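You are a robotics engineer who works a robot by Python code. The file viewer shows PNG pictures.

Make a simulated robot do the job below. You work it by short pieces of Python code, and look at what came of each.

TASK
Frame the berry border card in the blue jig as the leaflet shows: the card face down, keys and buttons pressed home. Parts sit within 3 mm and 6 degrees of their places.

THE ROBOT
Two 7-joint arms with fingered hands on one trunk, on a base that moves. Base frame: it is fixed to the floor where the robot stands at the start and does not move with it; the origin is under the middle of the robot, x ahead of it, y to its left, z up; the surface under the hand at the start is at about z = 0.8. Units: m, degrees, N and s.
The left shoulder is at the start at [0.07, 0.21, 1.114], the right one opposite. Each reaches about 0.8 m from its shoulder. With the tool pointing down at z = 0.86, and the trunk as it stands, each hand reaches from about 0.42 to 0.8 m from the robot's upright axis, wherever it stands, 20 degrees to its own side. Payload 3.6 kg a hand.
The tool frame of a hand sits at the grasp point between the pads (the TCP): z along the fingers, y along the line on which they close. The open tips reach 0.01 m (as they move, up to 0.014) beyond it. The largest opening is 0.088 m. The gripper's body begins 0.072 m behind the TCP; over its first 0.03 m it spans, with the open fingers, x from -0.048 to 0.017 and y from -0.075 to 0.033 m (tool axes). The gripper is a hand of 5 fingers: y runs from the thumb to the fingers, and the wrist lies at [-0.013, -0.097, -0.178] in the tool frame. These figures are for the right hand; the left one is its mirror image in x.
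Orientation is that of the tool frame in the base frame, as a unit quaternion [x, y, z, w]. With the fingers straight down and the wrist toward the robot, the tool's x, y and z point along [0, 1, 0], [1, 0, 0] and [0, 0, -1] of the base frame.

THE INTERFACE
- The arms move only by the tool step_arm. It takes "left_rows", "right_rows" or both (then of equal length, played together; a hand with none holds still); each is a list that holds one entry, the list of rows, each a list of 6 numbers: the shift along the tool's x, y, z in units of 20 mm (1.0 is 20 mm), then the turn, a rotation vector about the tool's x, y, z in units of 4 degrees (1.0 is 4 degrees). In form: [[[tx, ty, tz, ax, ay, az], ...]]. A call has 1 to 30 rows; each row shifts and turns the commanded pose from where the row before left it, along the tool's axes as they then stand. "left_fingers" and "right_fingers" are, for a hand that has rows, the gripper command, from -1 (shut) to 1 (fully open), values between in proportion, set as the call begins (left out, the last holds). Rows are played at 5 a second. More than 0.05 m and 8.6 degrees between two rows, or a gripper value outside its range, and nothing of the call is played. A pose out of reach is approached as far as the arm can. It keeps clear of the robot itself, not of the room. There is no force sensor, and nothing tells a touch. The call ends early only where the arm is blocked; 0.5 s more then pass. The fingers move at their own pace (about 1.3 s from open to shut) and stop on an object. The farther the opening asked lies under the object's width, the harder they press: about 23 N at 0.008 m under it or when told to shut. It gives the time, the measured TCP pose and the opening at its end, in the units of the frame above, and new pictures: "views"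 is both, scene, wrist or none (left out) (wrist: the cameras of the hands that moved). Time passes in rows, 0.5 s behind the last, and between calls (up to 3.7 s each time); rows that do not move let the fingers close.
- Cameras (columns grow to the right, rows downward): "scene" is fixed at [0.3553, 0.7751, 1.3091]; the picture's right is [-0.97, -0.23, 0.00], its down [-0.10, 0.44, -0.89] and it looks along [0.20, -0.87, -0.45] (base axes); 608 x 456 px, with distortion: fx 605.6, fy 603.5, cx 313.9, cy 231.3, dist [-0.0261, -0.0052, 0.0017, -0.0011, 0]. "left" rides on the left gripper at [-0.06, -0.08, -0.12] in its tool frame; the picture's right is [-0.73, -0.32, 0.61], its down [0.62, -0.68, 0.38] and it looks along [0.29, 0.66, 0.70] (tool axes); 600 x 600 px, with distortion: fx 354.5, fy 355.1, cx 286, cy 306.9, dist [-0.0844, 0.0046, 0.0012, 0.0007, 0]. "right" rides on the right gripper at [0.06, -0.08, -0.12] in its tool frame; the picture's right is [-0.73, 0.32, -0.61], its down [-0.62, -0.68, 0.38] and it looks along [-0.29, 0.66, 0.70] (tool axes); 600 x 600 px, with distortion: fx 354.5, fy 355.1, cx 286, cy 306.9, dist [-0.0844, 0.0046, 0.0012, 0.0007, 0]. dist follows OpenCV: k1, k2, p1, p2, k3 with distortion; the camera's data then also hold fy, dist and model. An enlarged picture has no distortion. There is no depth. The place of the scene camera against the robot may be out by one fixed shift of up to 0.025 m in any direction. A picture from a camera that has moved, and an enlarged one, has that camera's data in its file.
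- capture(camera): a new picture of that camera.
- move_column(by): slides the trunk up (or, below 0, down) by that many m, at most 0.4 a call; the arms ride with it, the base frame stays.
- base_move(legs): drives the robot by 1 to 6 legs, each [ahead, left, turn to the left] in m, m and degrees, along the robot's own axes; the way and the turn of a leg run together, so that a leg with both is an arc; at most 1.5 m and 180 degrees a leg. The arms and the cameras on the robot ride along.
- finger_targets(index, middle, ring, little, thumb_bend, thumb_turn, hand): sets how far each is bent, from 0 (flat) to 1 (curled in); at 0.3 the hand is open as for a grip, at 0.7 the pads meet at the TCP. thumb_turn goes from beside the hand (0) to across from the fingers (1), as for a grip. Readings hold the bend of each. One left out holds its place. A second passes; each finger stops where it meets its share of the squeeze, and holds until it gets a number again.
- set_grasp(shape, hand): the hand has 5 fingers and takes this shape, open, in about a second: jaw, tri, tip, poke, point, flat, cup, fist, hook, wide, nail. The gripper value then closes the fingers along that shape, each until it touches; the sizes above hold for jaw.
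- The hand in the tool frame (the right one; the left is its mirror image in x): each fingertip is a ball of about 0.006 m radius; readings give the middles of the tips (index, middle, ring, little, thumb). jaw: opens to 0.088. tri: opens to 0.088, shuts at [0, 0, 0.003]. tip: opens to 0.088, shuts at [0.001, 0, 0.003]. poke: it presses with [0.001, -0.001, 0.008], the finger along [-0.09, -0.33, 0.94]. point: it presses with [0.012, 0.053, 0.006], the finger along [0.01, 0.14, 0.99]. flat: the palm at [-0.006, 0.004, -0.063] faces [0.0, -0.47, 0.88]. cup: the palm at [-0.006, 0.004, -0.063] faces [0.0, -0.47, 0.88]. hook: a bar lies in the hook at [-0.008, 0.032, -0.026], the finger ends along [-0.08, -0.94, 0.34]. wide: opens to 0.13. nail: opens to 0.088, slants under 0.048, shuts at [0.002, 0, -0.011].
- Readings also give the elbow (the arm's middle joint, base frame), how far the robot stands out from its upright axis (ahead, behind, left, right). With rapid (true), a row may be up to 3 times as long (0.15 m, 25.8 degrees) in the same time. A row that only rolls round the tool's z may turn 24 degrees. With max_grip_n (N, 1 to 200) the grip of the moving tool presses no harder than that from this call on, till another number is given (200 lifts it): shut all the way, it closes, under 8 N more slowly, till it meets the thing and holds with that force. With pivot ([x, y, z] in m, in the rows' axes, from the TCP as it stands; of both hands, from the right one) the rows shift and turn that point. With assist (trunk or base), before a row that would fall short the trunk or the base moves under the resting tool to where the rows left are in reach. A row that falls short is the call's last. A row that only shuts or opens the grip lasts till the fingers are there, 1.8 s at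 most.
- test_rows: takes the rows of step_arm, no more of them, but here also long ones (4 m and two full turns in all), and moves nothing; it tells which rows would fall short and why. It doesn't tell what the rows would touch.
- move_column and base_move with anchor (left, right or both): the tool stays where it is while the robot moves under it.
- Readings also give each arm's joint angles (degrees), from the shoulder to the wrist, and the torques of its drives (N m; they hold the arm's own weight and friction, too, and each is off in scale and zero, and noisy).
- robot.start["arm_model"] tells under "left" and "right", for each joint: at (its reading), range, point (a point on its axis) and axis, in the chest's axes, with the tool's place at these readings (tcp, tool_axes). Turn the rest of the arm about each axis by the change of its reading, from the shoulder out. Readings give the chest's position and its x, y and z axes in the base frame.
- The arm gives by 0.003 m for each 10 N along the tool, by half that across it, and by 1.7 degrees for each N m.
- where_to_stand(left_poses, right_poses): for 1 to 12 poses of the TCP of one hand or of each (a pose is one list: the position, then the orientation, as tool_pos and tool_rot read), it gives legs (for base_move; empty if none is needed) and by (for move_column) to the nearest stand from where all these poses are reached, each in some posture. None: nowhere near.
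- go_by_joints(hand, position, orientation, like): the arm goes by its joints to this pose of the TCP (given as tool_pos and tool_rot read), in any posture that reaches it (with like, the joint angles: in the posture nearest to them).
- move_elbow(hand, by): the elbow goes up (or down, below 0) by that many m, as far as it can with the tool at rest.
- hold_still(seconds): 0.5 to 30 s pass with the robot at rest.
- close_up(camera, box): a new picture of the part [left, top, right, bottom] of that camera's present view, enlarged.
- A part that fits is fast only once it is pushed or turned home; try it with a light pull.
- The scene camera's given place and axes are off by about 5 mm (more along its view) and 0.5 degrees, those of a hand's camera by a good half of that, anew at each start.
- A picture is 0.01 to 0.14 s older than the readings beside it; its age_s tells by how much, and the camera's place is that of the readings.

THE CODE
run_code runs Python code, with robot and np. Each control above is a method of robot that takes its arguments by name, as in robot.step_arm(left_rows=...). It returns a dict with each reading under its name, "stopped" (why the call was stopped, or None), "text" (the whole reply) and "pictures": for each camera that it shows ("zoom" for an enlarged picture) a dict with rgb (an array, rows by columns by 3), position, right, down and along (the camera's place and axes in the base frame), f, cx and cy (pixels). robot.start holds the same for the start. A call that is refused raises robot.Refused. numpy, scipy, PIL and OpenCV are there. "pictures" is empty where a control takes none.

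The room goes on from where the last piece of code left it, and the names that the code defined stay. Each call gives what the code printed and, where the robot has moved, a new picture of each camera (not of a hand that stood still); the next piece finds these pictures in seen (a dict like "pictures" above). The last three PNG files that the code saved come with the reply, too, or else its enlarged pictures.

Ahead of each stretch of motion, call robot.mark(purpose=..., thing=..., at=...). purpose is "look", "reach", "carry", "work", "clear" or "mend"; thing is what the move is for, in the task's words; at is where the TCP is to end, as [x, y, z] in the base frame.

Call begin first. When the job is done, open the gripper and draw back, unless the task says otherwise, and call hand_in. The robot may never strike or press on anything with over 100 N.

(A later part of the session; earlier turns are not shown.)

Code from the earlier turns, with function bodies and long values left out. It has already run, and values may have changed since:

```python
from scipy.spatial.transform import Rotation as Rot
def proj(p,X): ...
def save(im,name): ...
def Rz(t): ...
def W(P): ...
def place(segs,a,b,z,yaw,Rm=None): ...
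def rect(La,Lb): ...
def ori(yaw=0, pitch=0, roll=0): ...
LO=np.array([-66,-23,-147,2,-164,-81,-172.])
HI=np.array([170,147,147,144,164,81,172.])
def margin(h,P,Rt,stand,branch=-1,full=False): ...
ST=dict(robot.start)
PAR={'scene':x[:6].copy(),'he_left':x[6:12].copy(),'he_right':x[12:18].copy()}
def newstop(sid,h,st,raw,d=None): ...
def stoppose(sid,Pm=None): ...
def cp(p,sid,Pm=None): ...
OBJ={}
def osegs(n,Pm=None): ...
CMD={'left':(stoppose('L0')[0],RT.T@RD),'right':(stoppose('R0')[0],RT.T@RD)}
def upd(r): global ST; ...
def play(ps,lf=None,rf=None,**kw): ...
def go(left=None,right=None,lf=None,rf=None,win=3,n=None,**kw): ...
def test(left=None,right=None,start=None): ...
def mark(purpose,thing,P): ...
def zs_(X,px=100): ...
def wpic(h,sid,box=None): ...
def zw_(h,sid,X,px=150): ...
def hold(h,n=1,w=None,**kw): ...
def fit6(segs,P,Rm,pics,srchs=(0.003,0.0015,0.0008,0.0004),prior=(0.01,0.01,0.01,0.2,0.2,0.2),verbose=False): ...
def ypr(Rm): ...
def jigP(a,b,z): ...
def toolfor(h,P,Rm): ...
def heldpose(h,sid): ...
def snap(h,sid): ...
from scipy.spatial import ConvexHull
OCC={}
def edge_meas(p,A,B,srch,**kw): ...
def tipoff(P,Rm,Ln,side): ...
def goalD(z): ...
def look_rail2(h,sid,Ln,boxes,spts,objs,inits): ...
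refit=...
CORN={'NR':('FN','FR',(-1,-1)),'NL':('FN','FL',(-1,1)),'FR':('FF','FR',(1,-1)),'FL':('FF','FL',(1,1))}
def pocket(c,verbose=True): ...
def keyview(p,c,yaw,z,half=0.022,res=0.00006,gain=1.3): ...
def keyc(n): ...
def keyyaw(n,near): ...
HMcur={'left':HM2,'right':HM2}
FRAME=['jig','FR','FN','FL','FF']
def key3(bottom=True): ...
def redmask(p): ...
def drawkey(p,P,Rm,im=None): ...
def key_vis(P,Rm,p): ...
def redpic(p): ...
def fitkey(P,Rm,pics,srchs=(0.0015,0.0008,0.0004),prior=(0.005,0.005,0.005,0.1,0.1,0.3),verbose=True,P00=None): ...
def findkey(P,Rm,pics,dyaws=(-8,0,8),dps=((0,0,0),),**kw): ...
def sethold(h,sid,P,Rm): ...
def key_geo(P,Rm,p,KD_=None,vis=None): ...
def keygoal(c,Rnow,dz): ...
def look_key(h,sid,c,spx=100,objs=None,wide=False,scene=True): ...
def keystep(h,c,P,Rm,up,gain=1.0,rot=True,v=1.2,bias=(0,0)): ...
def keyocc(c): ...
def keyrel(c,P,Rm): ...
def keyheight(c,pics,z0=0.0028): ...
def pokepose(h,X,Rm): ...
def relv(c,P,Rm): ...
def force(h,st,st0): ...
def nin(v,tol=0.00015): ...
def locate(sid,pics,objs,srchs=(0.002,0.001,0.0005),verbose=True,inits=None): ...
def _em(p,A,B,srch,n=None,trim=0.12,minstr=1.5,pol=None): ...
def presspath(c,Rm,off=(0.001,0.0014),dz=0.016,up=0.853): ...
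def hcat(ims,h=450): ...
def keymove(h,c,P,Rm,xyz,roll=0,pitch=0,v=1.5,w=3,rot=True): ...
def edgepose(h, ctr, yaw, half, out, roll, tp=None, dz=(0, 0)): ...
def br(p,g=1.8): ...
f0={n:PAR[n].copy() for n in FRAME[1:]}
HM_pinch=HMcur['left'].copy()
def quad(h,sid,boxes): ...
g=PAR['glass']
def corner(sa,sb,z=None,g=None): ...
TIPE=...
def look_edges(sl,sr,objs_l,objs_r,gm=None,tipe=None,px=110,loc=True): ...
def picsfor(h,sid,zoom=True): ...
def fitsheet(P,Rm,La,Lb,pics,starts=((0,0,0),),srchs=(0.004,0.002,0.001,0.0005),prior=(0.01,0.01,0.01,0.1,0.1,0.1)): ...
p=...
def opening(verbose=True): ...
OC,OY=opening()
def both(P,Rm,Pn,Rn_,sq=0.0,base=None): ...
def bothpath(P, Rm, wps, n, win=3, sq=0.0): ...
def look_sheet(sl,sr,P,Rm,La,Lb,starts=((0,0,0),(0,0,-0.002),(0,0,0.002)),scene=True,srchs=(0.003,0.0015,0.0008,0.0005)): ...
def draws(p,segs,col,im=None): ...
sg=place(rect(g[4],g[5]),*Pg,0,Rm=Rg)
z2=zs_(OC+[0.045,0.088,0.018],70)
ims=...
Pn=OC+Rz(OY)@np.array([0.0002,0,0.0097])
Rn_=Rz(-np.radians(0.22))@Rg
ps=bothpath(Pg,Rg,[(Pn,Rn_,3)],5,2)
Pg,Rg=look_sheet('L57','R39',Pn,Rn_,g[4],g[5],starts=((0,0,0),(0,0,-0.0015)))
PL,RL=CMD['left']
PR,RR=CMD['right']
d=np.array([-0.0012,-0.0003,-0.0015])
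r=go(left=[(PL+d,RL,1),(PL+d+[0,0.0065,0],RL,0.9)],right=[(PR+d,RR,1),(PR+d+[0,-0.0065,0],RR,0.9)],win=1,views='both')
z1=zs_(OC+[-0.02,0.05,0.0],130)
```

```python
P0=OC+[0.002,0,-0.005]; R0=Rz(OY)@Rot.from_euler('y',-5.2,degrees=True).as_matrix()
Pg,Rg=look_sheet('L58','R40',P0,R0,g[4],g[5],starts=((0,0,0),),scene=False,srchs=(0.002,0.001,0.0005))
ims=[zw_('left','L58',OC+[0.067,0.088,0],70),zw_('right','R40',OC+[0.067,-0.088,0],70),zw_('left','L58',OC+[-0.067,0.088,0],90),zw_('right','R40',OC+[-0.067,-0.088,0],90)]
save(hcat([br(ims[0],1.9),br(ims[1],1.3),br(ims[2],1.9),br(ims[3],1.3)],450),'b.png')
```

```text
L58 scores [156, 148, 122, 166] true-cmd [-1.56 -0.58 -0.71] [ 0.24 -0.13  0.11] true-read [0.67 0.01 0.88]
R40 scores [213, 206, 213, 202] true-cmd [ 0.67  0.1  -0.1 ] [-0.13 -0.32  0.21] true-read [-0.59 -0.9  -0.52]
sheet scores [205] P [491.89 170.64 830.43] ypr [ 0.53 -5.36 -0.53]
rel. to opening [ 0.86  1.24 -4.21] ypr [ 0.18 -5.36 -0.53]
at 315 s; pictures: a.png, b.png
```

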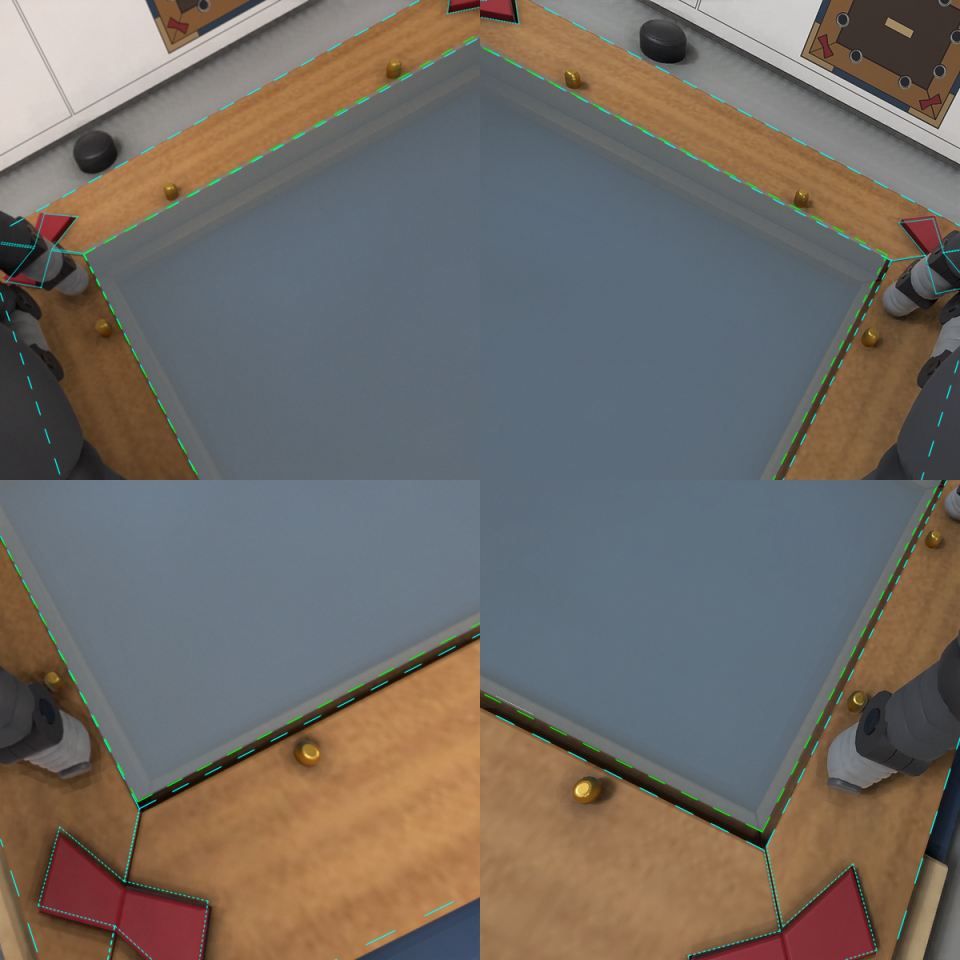

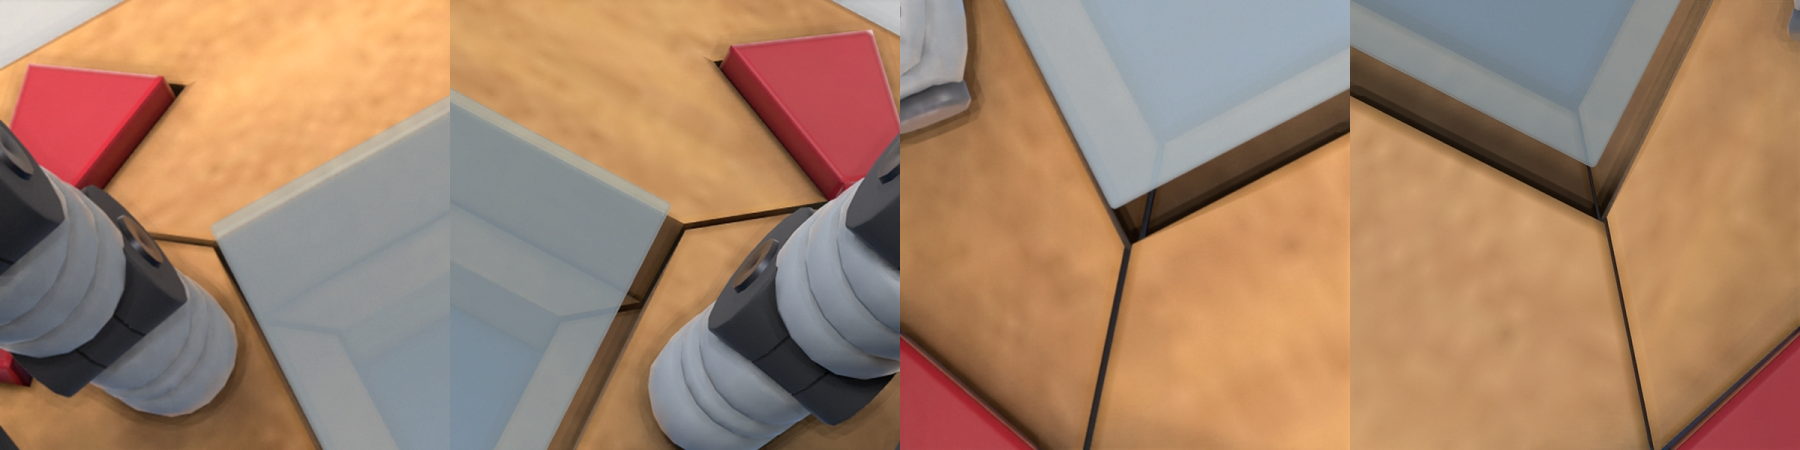

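```python
for h,sid in (('left','L58'),('right','R40')):
    Pt,Rt=stoppose(sid); X=Pt+TIPE[h]@Rt.T; print(h,np.round((X-OC)*1000,1),ST[h+'_fingertips'][0])
PL,RL=CMD['left']; PR,RR=CMD['right']
def nud(P,s): return [(P+[0,s*0.004,0.004],None,4),(P+[0,s*0.026,0.004],None,8),(P+[0,s*0.029,-0.0035],None,2.5),(P+[-0.005,s*0.029,-0.0035],None,1.3)]
mark('work','glass',PR+[-0.005,0.029,-0.0035])
r=go(left=nud(PL,-1),right=nud(PR,1),win=1,views='both')
newstop('L59','left',ST,r['pictures']['left']); newstop('R41','right',ST,r['pictures']['right'])
ims=[zw_('left','L59',OC+[0.06,0.07,0],130),zw_('right','R41',OC+[0.06,-0.07,0],130)]
save(hcat([br(ims[0],1.9),br(ims[1],1.3)],450),'a.png')
```

```text
left [[ 50.9  96.9   7.3]
 [-48.4  96.7   9.8]] [-0.0003, 0.049, 0.0022]
right [[ 55.3 -96.5   7.3]
 [-44.9 -98.8   9.5]] [-0.0004, 0.0423, 0.0031]
left cmd [489.  239.3 842.4] d [ 0.3  0.  -0.2] dr [ 0.08 -0.21  0.06] w 75.9 q [ 63  38 -92  91  52 -34  53]
right cmd [491.6  99.3 840.8] d [-0.2 -0.6 -1.5] dr [-0.22 -0.01  0.16] w 83.2 q [ 59  37 -96 109  17 -66 116]
at 319 s; pictures: scene, right, left, a.png
```

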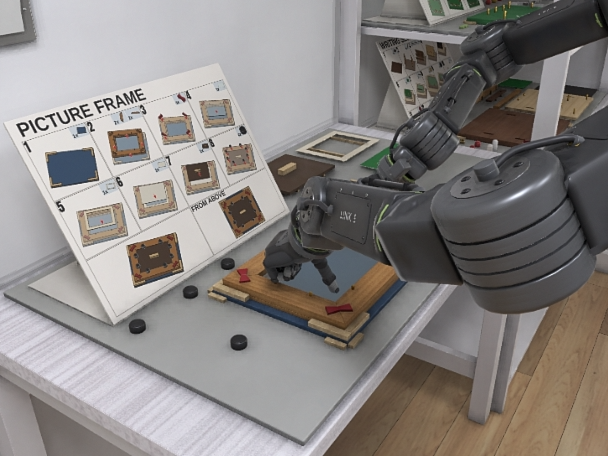

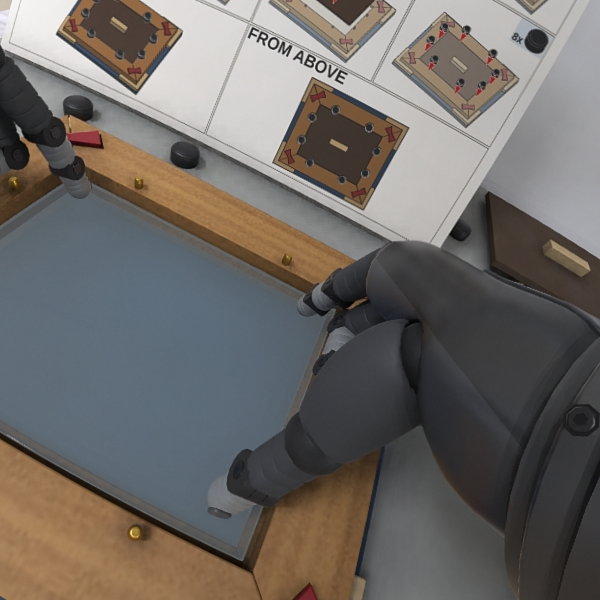

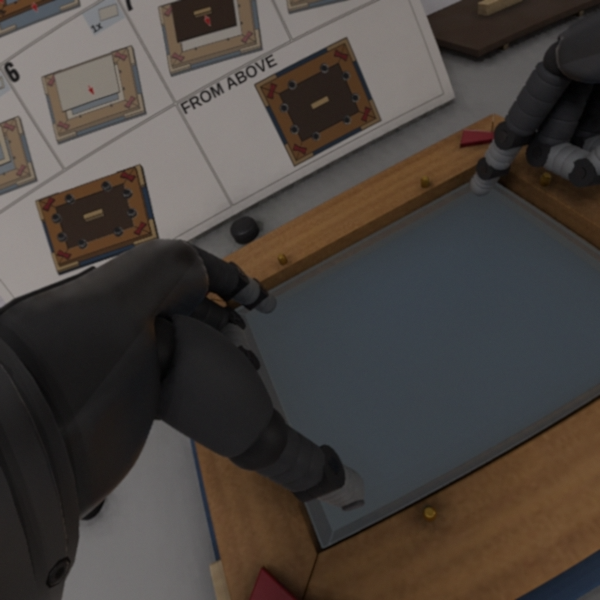

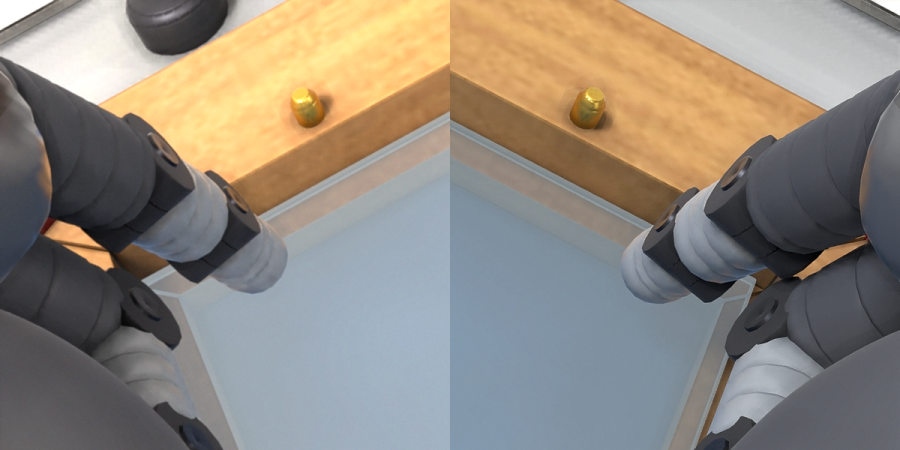

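```python
sp=[]
Pg,Rg=look_sheet('L59','R41',OC+[0,0,-0.0108],Rz(OY),g[4],g[5],starts=((0,0,0),),scene=False,srchs=(0.0015,0.0008,0.0005))
m=PAR['mat']; print(m,PAR['matw'] if 'matw' in PAR else None)
S0=(0,0,19.2,ST['chest position'][2])
for pit in (0,4,8,12):
    print('pick pitch',pit,round(margin('right',np.array([0.7174,-0.344,0.819]),ori(0,pit),S0)),'place',[round(margin('right',np.array([0.433,0.1694,z]),ori(0,pit-d),S0)) for d in (0,6,10) for z in (0.845,0.89)])
for cz in (1.15,1.22,1.30): print(cz,[round(margin('right',np.array([0.433,0.1694,0.845]),ori(0,p),(0,0,19.2,cz))) for p in (-10,-5,0,5)],round(margin('right',np.array([0.7174,-0.344,0.819]),ori(0,4),(0,0,19.2,cz))))
print(LO,HI,ST['stands out'])
```

```text
L59 scores [182, 49, 183, 70] true-cmd [-0.59 -0.23 -1.6 ] [ 0.16 -0.09  0.  ] true-read [-0.86 -0.24 -1.4 ]
R41 scores [174, 147, 173, 169] true-cmd [ 0.23 -0.23 -2.19] [-0.15  0.08  0.21] true-read [ 0.43  0.38 -0.7 ]
sheet scores [207] P [491.78 170.41 824.27] ypr [ 0.38 -0.92  0.02]
rel. to opening [  0.75   1.01 -10.38] ypr [ 0.03 -0.92  0.02]
[ 0.7747 -0.3442  0.8173  0.0032  0.1327  0.176 ] [ 0.7742 -0.3434  0.8175  0.0035  0.0966  0.1402]
pick pitch 0 34 place [12, 12, 15, 14, 16, 17]
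pick pitch 4 38 place [10, 10, 13, 14, 15, 14]
pick pitch 8 41 place [7, 9, 10, 12, 13, 14]
pick pitch 12 44 place [5, 7, 8, 9, 10, 12]
1.15 [18, 16, 14, 11] 51
1.22 [16, 14, 12, 9] 40
1.3 [17, 14, 12, 9] 11
[ -66.  -23. -147.    2. -164.  -81. -172.] [170. 147. 147. 144. 164.  81. 172.] [0.593, 0.267, 0.445, 0.436]
at 323 s; pictures: a.png
```

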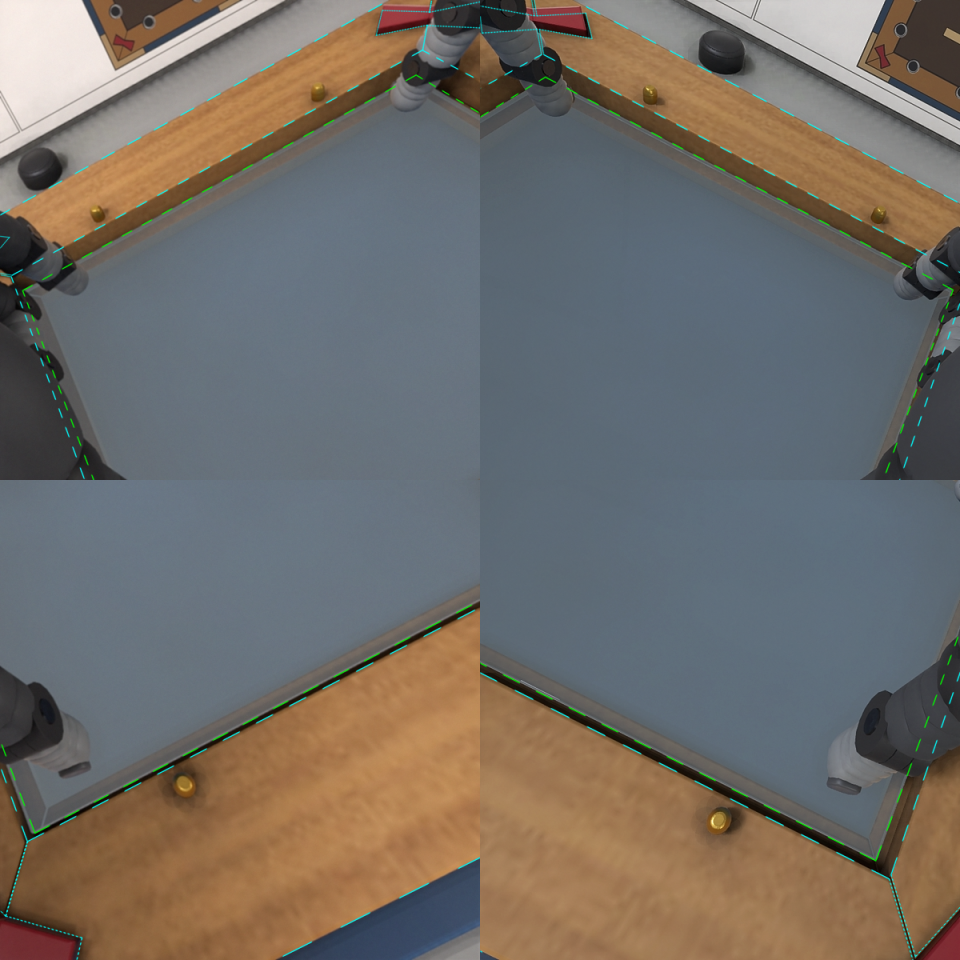

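```python
PL,RL=CMD['left']; PR,RR=CMD['right']
mw=PAR['matw']; near_out=np.r_[m[:2],0]+Rz(m[3])@np.array([-m[4]/2,0,0]); near_in=np.r_[mw[:2],0]+Rz(mw[3])@np.array([-mw[4]/2,0,0]); MB=(near_out+near_in)/2; MB[2]=0.8165; print(MB,(near_in-near_out)*1000)
Rm0=ori(np.degrees(m[3]),2); Hm=MB+[-0.001,0,0.040]
Lw=[(PL+[0,0,0.035],RL,14),([0.475,0.31,0.95],ori(-8,0,-12),35),([0.45,0.42,1.07],ori(-20),35)]
Rw=[(PR+[0,0,0.035],RR,14),([0.52,0.04,0.90],ori(0,0,15),35),([0.70,-0.31,0.89],Rm0,45),(Hm,Rm0,20)]
test(left=Lw,right=Rw)
mark('reach','mat',Hm)
r=go(left=Lw,right=Rw)
r=upd(robot.set_grasp(shape='tri',hand='right')); print(ST['right_fingertips'],ST['right_width'])
snap('right','R42')
pr=quad('right','R42',[[0,100,300,400],[100,100,400,400],[0,300,300,600]])+[wpic('right','R42')]
locate('R42',pr,['mat','matw','back','handle','card'])
sp=[zs_(pocket(c,False)[0],110) for c in CORN]+[zs_(jigP(0,0,0.83),250)]
f0={n:PAR[n].copy() for n in FRAME[1:]}
refit(FRAME[1:],sp,srchs=(0.0015,0.0008,0.0005)); print({n:np.round((PAR[n]-f0[n])*1000,2) for n in f0})
for c in CORN: pocket(c)
OC,OY=opening()
p=cp(pr[-1],'R42'); save(hcat([draws(p,sum([osegs(n) for n in ['mat','matw','back','card']],[]),(255,0,0)),draws(sp[-1],sum([osegs(n) for n in FRAME[1:]],[]),(0,255,255))],600),'a.png')
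```

```text
[ 0.7171 -0.344   0.8165] [17.552   0.8371  0.    ]
every row is in reach
left fingertips at the last pose, as now bent (base frame): [[0.599, 0.217, 1.068], [0.563, 0.256, 1.109], [0.57, 0.268, 1.116], [0.575, 0.277, 1.121], [0.522, 0.28, 1.068]]
right fingertips at the last pose, as now bent (base frame): [[0.611, -0.577, 0.857], [0.558, -0.566, 0.897], [0.551, -0.579, 0.904], [0.546, -0.587, 0.909], [0.517, -0.545, 0.854]]
left cmd [ 450.  420. 1070.] d [-1.6 -0.4 -1.7] dr [ 0.08 -0.24 -0.13] w 75.9 q [ 88  62 -84  98  92 -57  -4]
right cmd [ 716.1 -344.   856.5] d [ 1.  -0.1 -0.3] dr [-0.25  0.07 -0.05] w 83.2 q [ 68  66 -97  61  77 -25  27]
[[0.0063, 0.05, 0.0017], [-0.0074, 0.0445, 0.0038], [-0.0212, -0.0053, -0.0468], [-0.0307, -0.0067, -0.0523], [-0.0007, -0.05, 0.001]] 0.0791
R42 scores [287, 285, 279, 286] true-cmd [0.45 0.07 0.21] [-0.19  0.15  0.11] true-read [-0.59  0.18  0.51]
Traceback (most recent call last):
  File "code150", line 13, in <module>
    sp=[zs_(pocket(c,False)[0],110) for c in CORN]+[zs_(jigP(0,0,0.83),250)]
        ~~~^^^^^^^^^^^^^^^^^^^^^^^^
  File "code24", line 5, in zs_
    u,v=proj(SC(),W(X))[0]; w=px; h=px*0.75; l=int(np.clip(u-w/2,0,608-w)); t=int(np.clip(v-h/2,0,456-h))
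             ~~^^
  File "code24", line 3, in <lambda>
    SC=lambda: cp(S0,'scene')
               ~~^^^^^^^^^^^^
  File "code20", line 19, in cp
    Pm=Pm or PAR; raw=p.get('raw',p)
                      ^^^^^
AttributeError: 'tuple' object has no attribute 'get'
at 332 s; pictures: scene, right, left, 873_zoom.png, 874_zoom.png, 875_zoom.png
```

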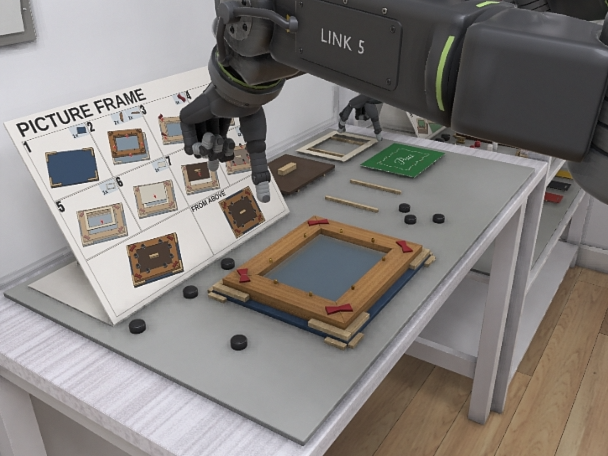

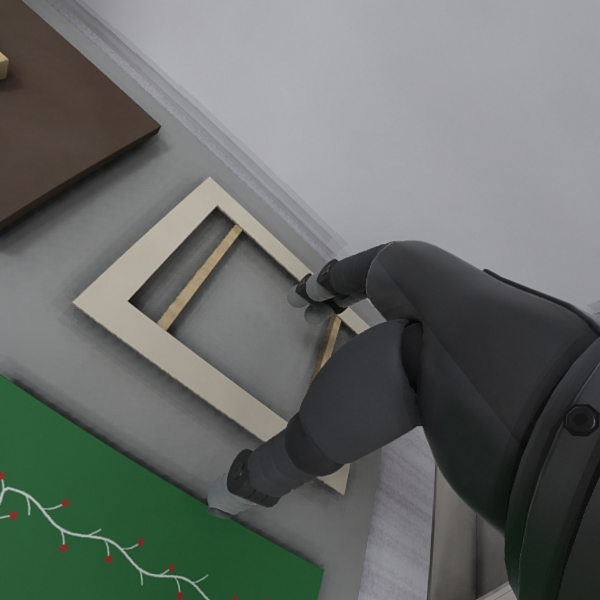

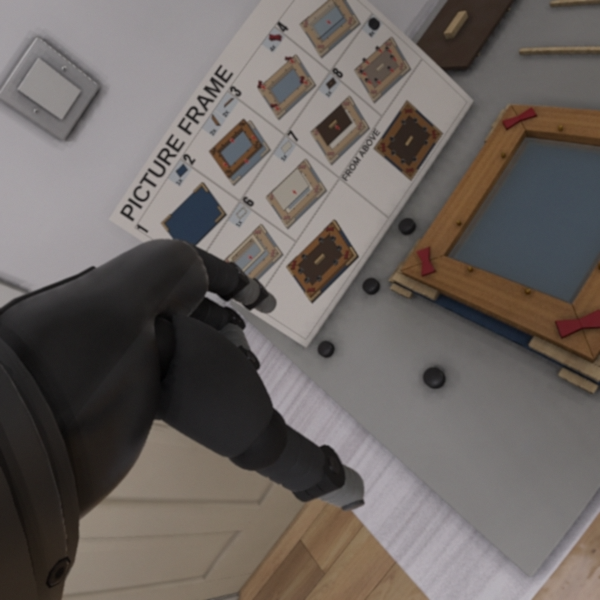

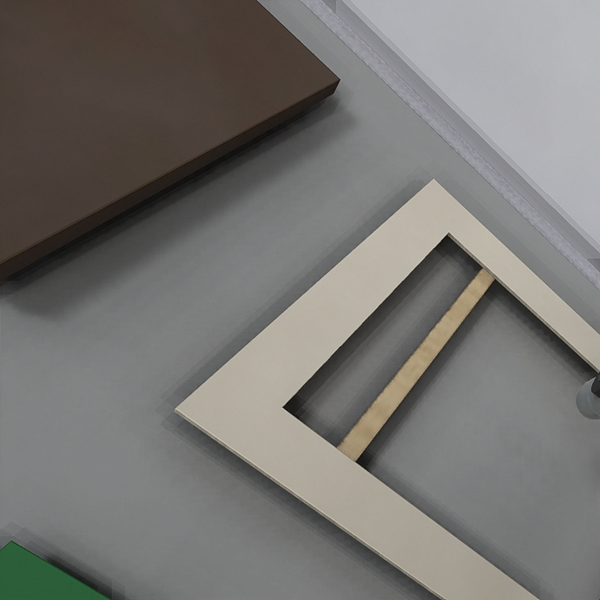

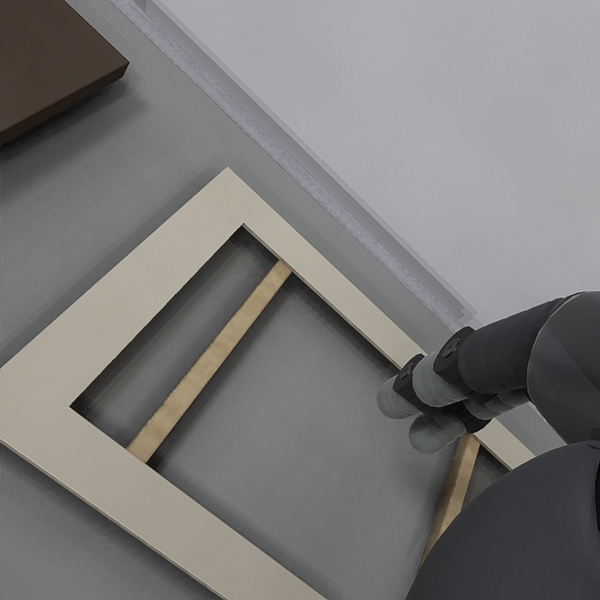

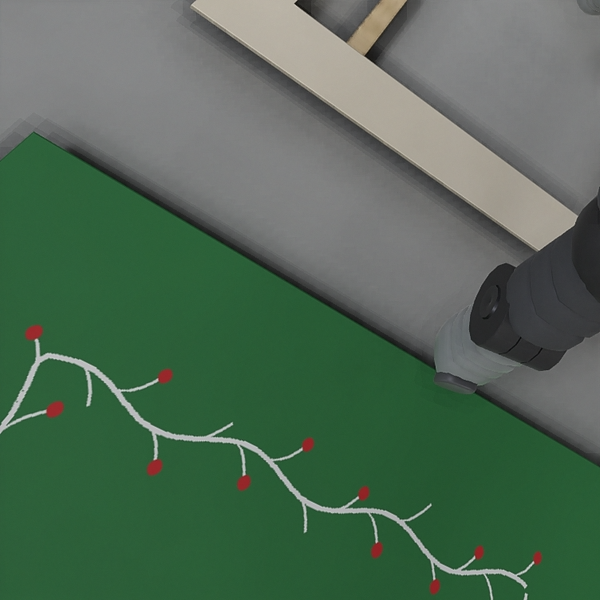

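```python
S0=robot.start['pictures']['scene']
import types,dis
used=set()
def walk(co):
    for ins in dis.get_instructions(co):
        if ins.opname=='LOAD_GLOBAL': used.add(ins.argval)
    for c_ in co.co_consts:
        if isinstance(c_,types.CodeType): walk(c_)
for k_,v_ in list(globals().items()):
    if isinstance(v_,types.FunctionType) and v_.__code__.co_filename.startswith('code'): walk(v_.__code__)
for v_ in OBJ.values():
    if isinstance(v_[1],types.FunctionType): walk(v_[1].__code__)
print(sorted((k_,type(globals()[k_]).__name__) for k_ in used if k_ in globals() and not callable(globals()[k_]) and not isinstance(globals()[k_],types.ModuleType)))
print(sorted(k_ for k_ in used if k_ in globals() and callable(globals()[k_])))
sp=[zs_(pocket(c,False)[0],110) for c in CORN]+[zs_(jigP(0,0,0.83),250)]
f0={n:PAR[n].copy() for n in FRAME[1:]}
refit(FRAME[1:],sp,srchs=(0.0015,0.0008,0.0005)); print({n:np.round((PAR[n]-f0[n])*1000,2) for n in f0})
for c in CORN: pocket(c)
OC,OY=opening()
p=cp(pr[-1],'R42'); save(hcat([draws(p,sum([osegs(n) for n in ['mat','matw','back','card']],[]),(255,0,0)),draws(sp[-1],sum([osegs(n) for n in FRAME[1:]],[]),(0,255,255))],600),'a.png')
```

```text
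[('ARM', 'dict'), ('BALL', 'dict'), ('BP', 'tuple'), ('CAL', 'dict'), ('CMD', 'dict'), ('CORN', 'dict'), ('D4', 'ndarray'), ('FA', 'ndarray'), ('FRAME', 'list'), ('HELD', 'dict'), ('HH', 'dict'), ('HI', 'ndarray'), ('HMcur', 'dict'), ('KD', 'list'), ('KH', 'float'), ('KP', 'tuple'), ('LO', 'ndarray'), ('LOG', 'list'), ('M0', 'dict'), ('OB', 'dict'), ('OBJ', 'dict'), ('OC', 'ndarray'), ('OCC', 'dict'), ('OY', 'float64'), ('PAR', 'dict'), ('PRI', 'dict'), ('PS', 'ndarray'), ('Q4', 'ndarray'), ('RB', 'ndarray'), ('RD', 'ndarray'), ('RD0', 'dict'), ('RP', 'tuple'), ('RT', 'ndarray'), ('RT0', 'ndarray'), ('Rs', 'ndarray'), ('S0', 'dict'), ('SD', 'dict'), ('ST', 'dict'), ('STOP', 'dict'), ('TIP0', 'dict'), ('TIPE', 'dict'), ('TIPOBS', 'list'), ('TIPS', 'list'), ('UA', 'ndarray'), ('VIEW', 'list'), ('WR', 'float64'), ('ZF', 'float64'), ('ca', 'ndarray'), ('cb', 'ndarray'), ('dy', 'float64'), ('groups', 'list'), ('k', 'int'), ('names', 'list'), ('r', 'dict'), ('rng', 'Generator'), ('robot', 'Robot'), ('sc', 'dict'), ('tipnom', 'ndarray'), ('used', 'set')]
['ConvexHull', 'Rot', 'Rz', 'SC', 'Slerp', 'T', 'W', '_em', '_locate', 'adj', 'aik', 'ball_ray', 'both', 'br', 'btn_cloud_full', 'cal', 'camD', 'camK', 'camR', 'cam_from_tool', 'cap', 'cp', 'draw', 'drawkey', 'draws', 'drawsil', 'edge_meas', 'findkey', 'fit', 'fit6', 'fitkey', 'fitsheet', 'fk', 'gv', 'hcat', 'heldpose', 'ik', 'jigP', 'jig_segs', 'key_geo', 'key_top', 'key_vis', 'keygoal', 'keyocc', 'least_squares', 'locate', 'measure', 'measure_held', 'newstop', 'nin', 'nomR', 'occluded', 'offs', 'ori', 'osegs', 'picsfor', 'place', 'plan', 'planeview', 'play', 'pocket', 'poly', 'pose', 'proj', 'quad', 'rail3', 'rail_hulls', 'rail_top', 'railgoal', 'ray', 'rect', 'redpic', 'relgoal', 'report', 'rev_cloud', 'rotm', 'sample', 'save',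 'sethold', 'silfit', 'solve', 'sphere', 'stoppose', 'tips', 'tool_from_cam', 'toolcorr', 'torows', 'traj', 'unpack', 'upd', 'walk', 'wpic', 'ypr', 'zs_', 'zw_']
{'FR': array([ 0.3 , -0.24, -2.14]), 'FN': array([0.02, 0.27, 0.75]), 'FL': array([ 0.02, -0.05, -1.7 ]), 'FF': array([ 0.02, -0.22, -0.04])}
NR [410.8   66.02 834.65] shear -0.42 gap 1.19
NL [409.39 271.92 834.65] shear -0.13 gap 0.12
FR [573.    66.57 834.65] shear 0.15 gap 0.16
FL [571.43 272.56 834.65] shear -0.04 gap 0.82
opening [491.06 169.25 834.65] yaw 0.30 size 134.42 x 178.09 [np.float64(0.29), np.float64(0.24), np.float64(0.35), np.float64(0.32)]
at 334 s; pictures: a.png
```

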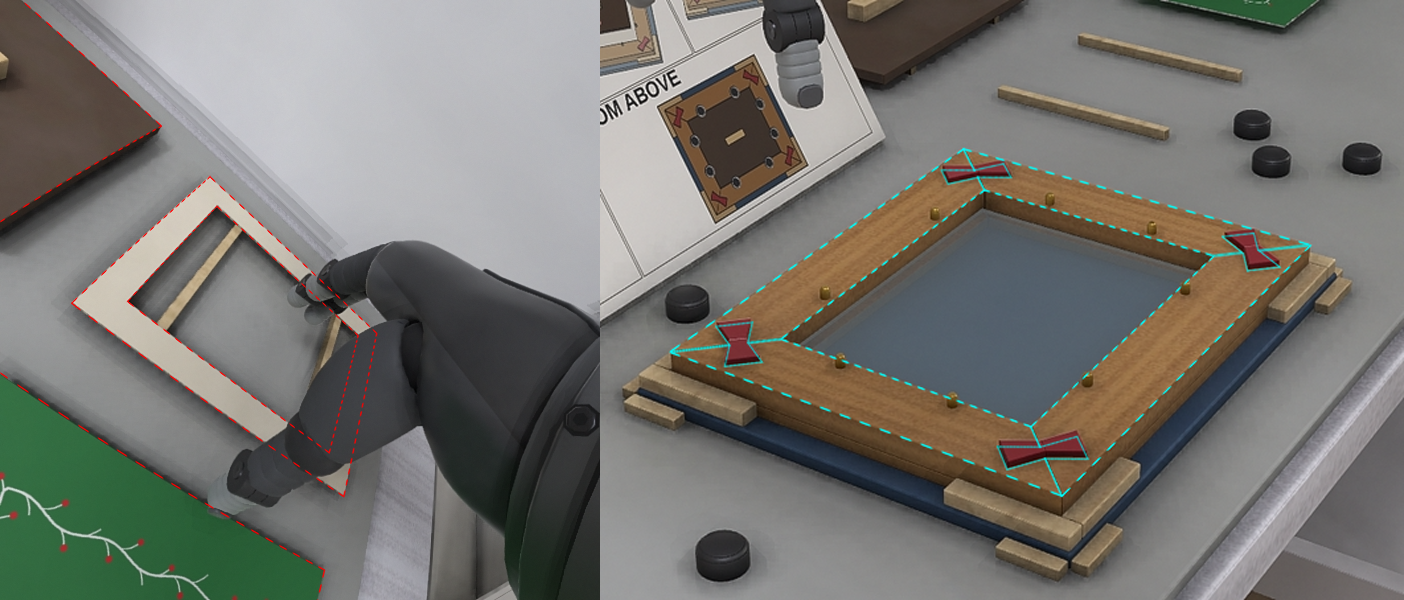

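```python
Pk=np.r_[MB[:2]+[-0.0005,0.0003],0.8198]
mark('reach','mat',Pk)
r=go(right=[(Pk+[0,0,0.020],Rm0,4),(Pk+[0,0,0.005],Rm0,6),(Pk,Rm0,2.5)],rf=0.030,win=2,views='wrist')
newstop('R43','right',ST,r['pictures']['right']); HMcur['right']=HM_pinch
pr=quad('right','R43',[[0,100,300,400],[150,250,400,500],[0,300,300,600]])+[wpic('right','R43')]
locate('R43',pr,['mat','matw','back','card']); Pt,Rt=stoppose('R43'); print(np.round((Pt+np.array(ST['right_fingertips'])[[0,1,4]]@Rt.T-MB)*1000,1))
save(hcat([zw_('right','R43',MB,130)['rgb'],zs_(MB,50)['rgb']],550),'a.png')
```

```text
right cmd [ 716.6 -343.7  819.8] d [ 1.2 -1.5  0.4] dr [-0.19  0.16  0.05] w 30.8 q [  65   61 -100   53   84  -19   22]
R43 scores [224, 190, 155, 224] true-cmd [ 2.04 -0.49 -0.24] [-0.1   0.13  0.08] true-read [ 0.79  1.05 -0.64]
[[ 22.6   6.8  -0.1]
 [ 22.6  -7.3   1.2]
 [-20.6  -0.3   0. ]]
at 339 s; pictures: scene, right, a.png
```

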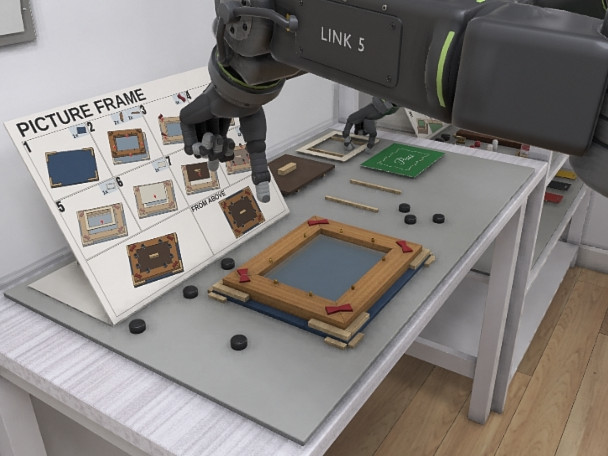

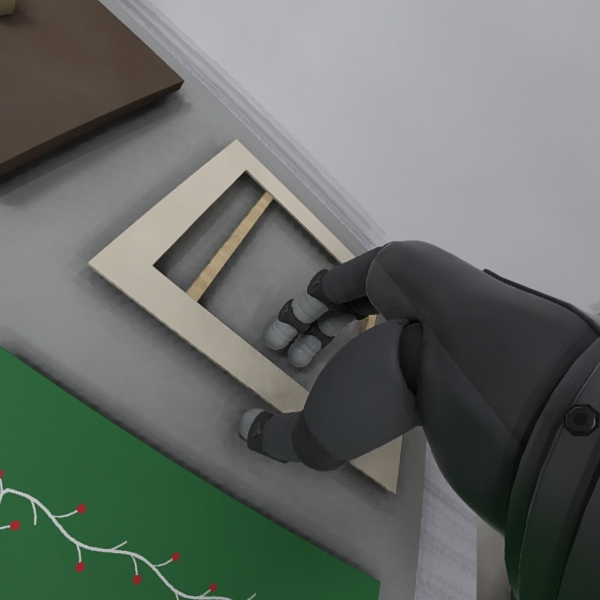

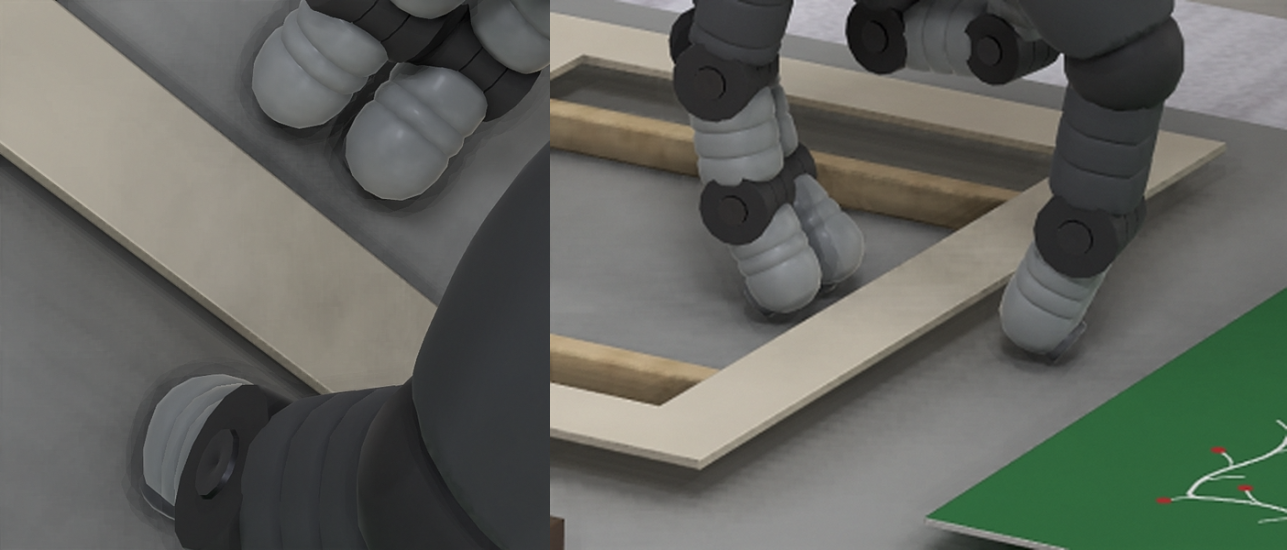

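```python
Pk2=Pk+[-0.0003,0,-0.0008]
r=play({'right':[(Pk2,Rm0)]*2},rf=0.0,max_grip_n=6); r=hold('right',1)
zA=zs_(MB+[0.04,0,0],80); print(ST['right_fingertips'])
mark('carry','mat',Pk2+[0,0,0.015])
r=go(right=[(Pk2+[0,0,0.015],Rm0,4)],win=2,views='wrist'); print(ST['right_fingertips'])
newstop('R44','right',ST,r['pictures']['right'])
save(hcat([zA['rgb'],zs_(MB+[0.04,0,0],80)['rgb']],500),'a.png')
```

```text
right cmd [ 716.3 -343.7  819. ] d [ 1.  -1.2  0.7] dr [-0.21  0.32  0.11] w 11.3 q [  65   61 -100   53   84  -19   22]
right cmd [ 716.3 -343.7  819. ] d [ 1.  -1.2  0.7] dr [-0.21  0.32  0.11] w 11.3 q [  65   61 -100   53   84  -19   22]
[[0.0078, 0.0089, 0.0043], [-0.0082, 0.0098, 0.0027], [-0.021, -0.0052, -0.0538], [-0.032, -0.0044, -0.0591], [0.0002, -0.0171, 0.0037]]
right cmd [ 716.3 -343.7  834. ] d [ 2.4 -1.6  1. ] dr [-0.19  0.16  0.11] w 11.1 q [  66   64 -100   56   81  -21   25]
[[0.0078, 0.0089, 0.0043], [-0.0082, 0.0098, 0.0027], [-0.021, -0.0052, -0.0538], [-0.032, -0.0044, -0.0591], [0.0, -0.0156, 0.0026]]
at 345 s; pictures: scene, right, a.png
```

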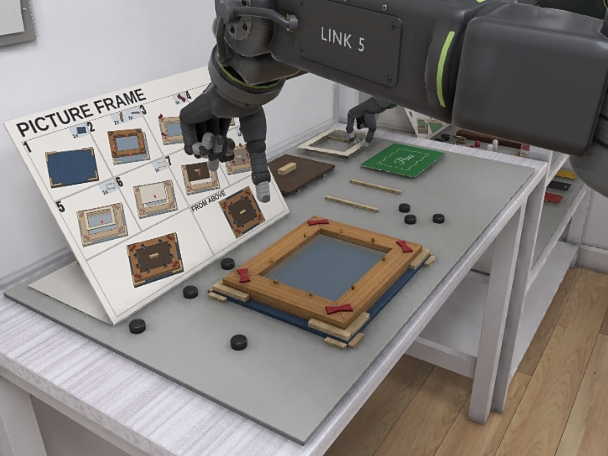

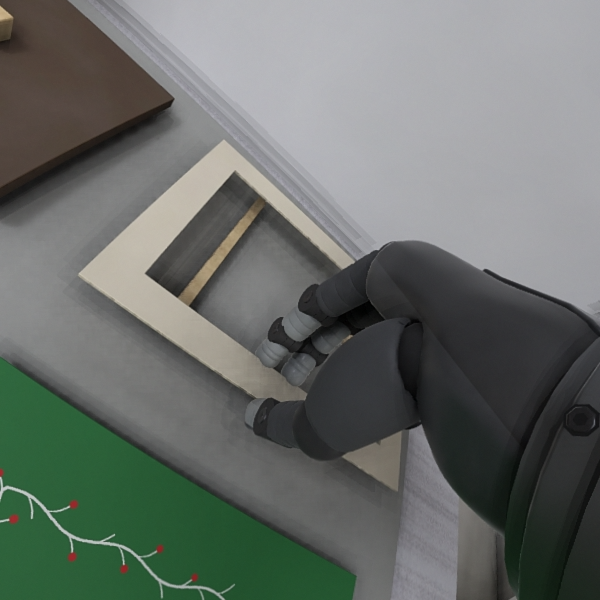

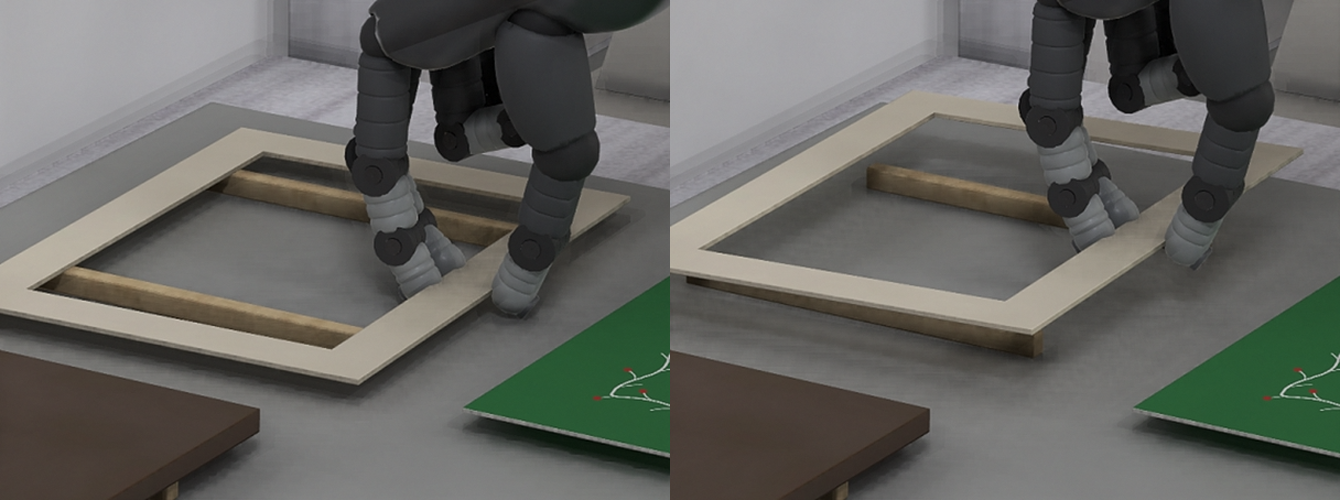

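```python
MATSEG=list(rect(0.1325,0.1759))+list(rect(0.0968,0.1404))
def fitobj(seg,P,Rm,pics,starts=((0,0,0),),pitches=(0,),srchs=(0.004,0.002,0.001,0.0005),prior=(0.01,0.01,0.01,0.15,0.15,0.1),piv=(0,0,0)):
    best=[]
    for d_ in starts:
        for pt in pitches:
            R1=Rm@Rot.from_euler('y',pt,degrees=True).as_matrix(); P1=P+np.array(d_)+(Rm-R1)@np.array(piv)
            Pn,Rn_=fit6(seg,P1,R1,pics,srchs=srchs,prior=prior); sg=place(seg,*Pn,0,Rm=Rn_); s_=0
            for p in pics:
                for A,B in sg:
                    for t,u,nr,mpp in edge_meas(p,A,B,0.0006): s_+=np.exp(-(((proj(p,W(A+(B-A)*t))[0]-u)@nr)*mpp/0.00025)**2/2)
            best.append((s_,Pn,Rn_))
    b=max(best,key=lambda x:x[0]); print('scores',[int(x[0]) for x in best],'P',np.round(b[1]*1000,2),'ypr',ypr(b[2])); return b[1],b[2]
pr=quad('right','R44',[[50,110,350,410],[250,330,450,530]])+[wpic('right','R44')]
PAR['R44']=PAR['R43'].copy(); locate('R44',[pr[-1]],['back','card']); pr=[cp(p,'R44') for p in pr]; zz=zs_(np.r_[m[:2],0.83],90)
Pm_,Rm_=fitobj(MATSEG,np.r_[m[:2],0.8173]+[-0.003,0,0.016],Rz(m[3]),pr+[zz],pitches=(0,3,6),piv=(-0.057,0,0)); sethold('right','R44',Pm_,Rm_)
sg=place(MATSEG,*Pm_,0,Rm=Rm_); save(hcat([draws(pr[0],sg,(255,0,0)),draws(zz,sg,(255,0,0))],550),'a.png')
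```

```text
R44 scores [41, 39, 41, 38] true-cmd [ 1.25 -0.85 -0.07] [-0.23  0.23  0.1 ] true-read [-1.16  0.71 -1.07]
scores [143, 223, 122] P [ 771.61 -343.25  830.25] ypr [ 1.97  1.2  -0.34]
right held [ 771.61 -343.25  830.25] [ 1.97  1.2  -0.34] in tool [ 1.03 53.92  5.35]
at 348 s; pictures: a.png
```

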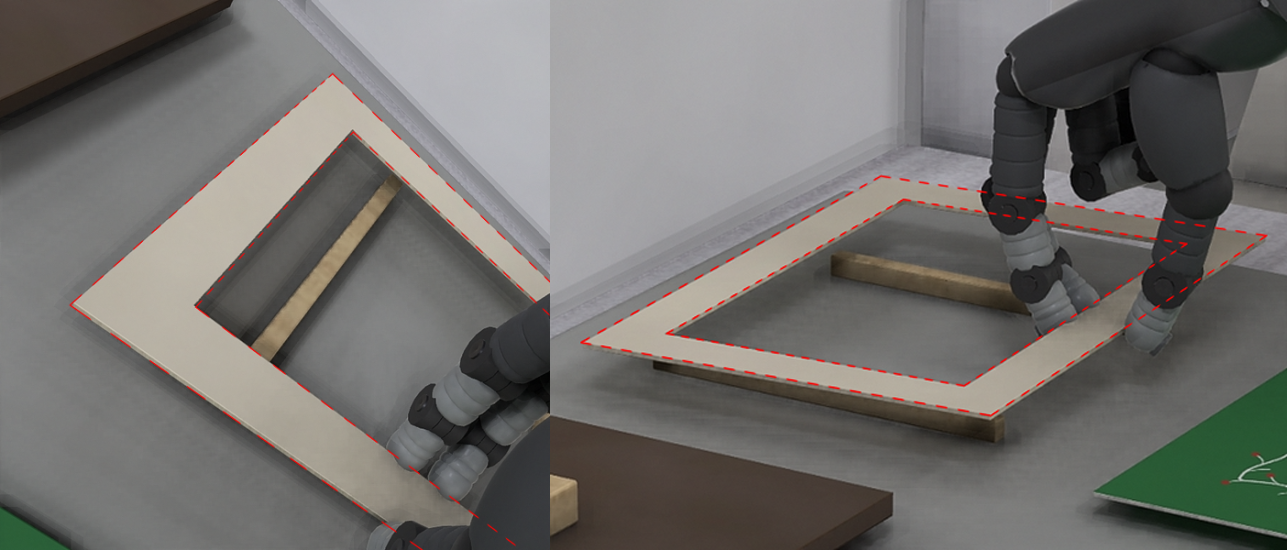

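```python
def matgoal(da,db,zf_,tilt=7,La=0.1325,roll=0):
    Rg_=Rz(OY)@Rot.from_euler('xy',[roll,tilt],degrees=True).as_matrix()
    far=OC+Rz(OY)@np.array([0.0672+da,db,zf_]); return far-Rg_@np.array([La/2,0,0]),Rg_
Gm=matgoal(-0.0025,0,0.009); Pt,Rt=toolfor('right',*Gm); Pt=Pt+[-0.0003,0.0003,0.001]; print(Pt,ypr(Rt))
P0,R0=CMD['right']
Rw=[(P0+[-0.005,0,0.03],R0,12),([0.64,-0.30,0.895],R0,22),([0.48,-0.10,0.90],ori(-1,-1),30),(Pt+[0,-0.03,0.03],Rt,30),(Pt,Rt,12)]
test(right=Rw)
mark('carry','mat',Pt)
r=go(right=Rw,views='both',win=4)
newstop('R45','right',ST,r['pictures']['right'])
def look_mat(sid,seg=MATSEG,La=0.1325,h='right',pitches=(0,),objs=None):
    P,Rm=heldpose(h,sid)
    OCC['held']=[ConvexHull(np.array([[x,y,z] for x in xs for y in ys for z in (0.001,-0.002)])@Rm.T+P).equations for xs,ys in (((-.067,-.048),(-.088,.088)),((.048,.067),(-.088,.088)),((-.067,.067),(.07,.088)),((-.067,.067),(-.088,-.07)))]
    pr=quad(h,sid,[[50,80,350,380],[0,250,300,550],[250,330,500,580]])+[wpic(h,sid)]
    locate(sid,pr,objs or FRAME); OCC.pop('held'); pr=[cp(p,sid) for p in pr]
    zz=[zs_(OC+[0.03,0.05,0.005],120),zs_(OC+[0.03,-0.05,0.005],120),zs_(OC+[-0.04,0.05,0.015],120)]
    P,Rm=fitobj(seg,*heldpose(h,sid),pr+zz,pitches=pitches,piv=(-0.057,0,0),srchs=(0.003,0.0015,0.0008,0.0005)); sethold(h,sid,P,Rm)
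    X=(np.array([[x*La/2,y*0.1759/2,0] for x,y in ((1,1),(1,-1),(-1,1),(-1,-1))])@Rm.T+P-OC)@Rz(OY)
    print('corners FL FR NL NR: gap to walls (a,b) and height');print(np.round(np.c_[0.0672-abs(X[:,0]),0.08905-abs(X[:,1]),X[:,2]]*1000,2))
    sg=place(seg,*P,0,Rm=Rm); fr=sum([osegs(n) for n in FRAME[1:]],[])
    save(np.vstack([hcat([draws(p,sg,(255,0,0),draws(p,fr,(0,255,255))) for p in (pr[0],zz[0])],480),hcat([draws(p,sg,(255,0,0),draws(p,fr,(0,255,255))) for p in (pr[2],zz[1])],480)]),'a.png'); return P,Rm
Pm_,Rm_=look_mat('R45',pitches=(0,2,4))
```

```text
[0.4363 0.1698 0.8619] [  88.6     0.05 -175.97]
every row is in reach
right fingertips at the last pose, as now bent (base frame): [[0.479, 0.019, 0.856], [0.474, 0.005, 0.857], [0.462, -0.004, 0.915], [0.457, -0.013, 0.92], [0.452, 0.02, 0.859]]
right cmd [436.3 169.8 861.9] d [ 1.1 -0.3 -1.8] dr [-0.28  0.11  0.15] w 11.2 q [  92    3 -126   98   55  -73  130]
R45 scores [221, 93, 224, 100] true-cmd [ 0.77 -1.13 -2.65] [-0.16  0.17  0.14] true-read [-0.31 -0.88 -0.89]
scores [421, 423, 258] P [490.73 169.89 848.74] ypr [1.92 7.44 0.3 ]
right held [490.73 169.89 848.74] [1.92 7.44 0.3 ] in tool [ 2.42 54.26  6.5 ]
corners FL FR NL NR: gap to walls (a,b) and height
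[[ 4.29 -1.37  5.97]
 [-0.57  3.64  5.06]
 [-1.22  2.35 23.13]
 [ 3.64 -0.08 22.22]]
at 360 s; pictures: scene, right, a.png
```

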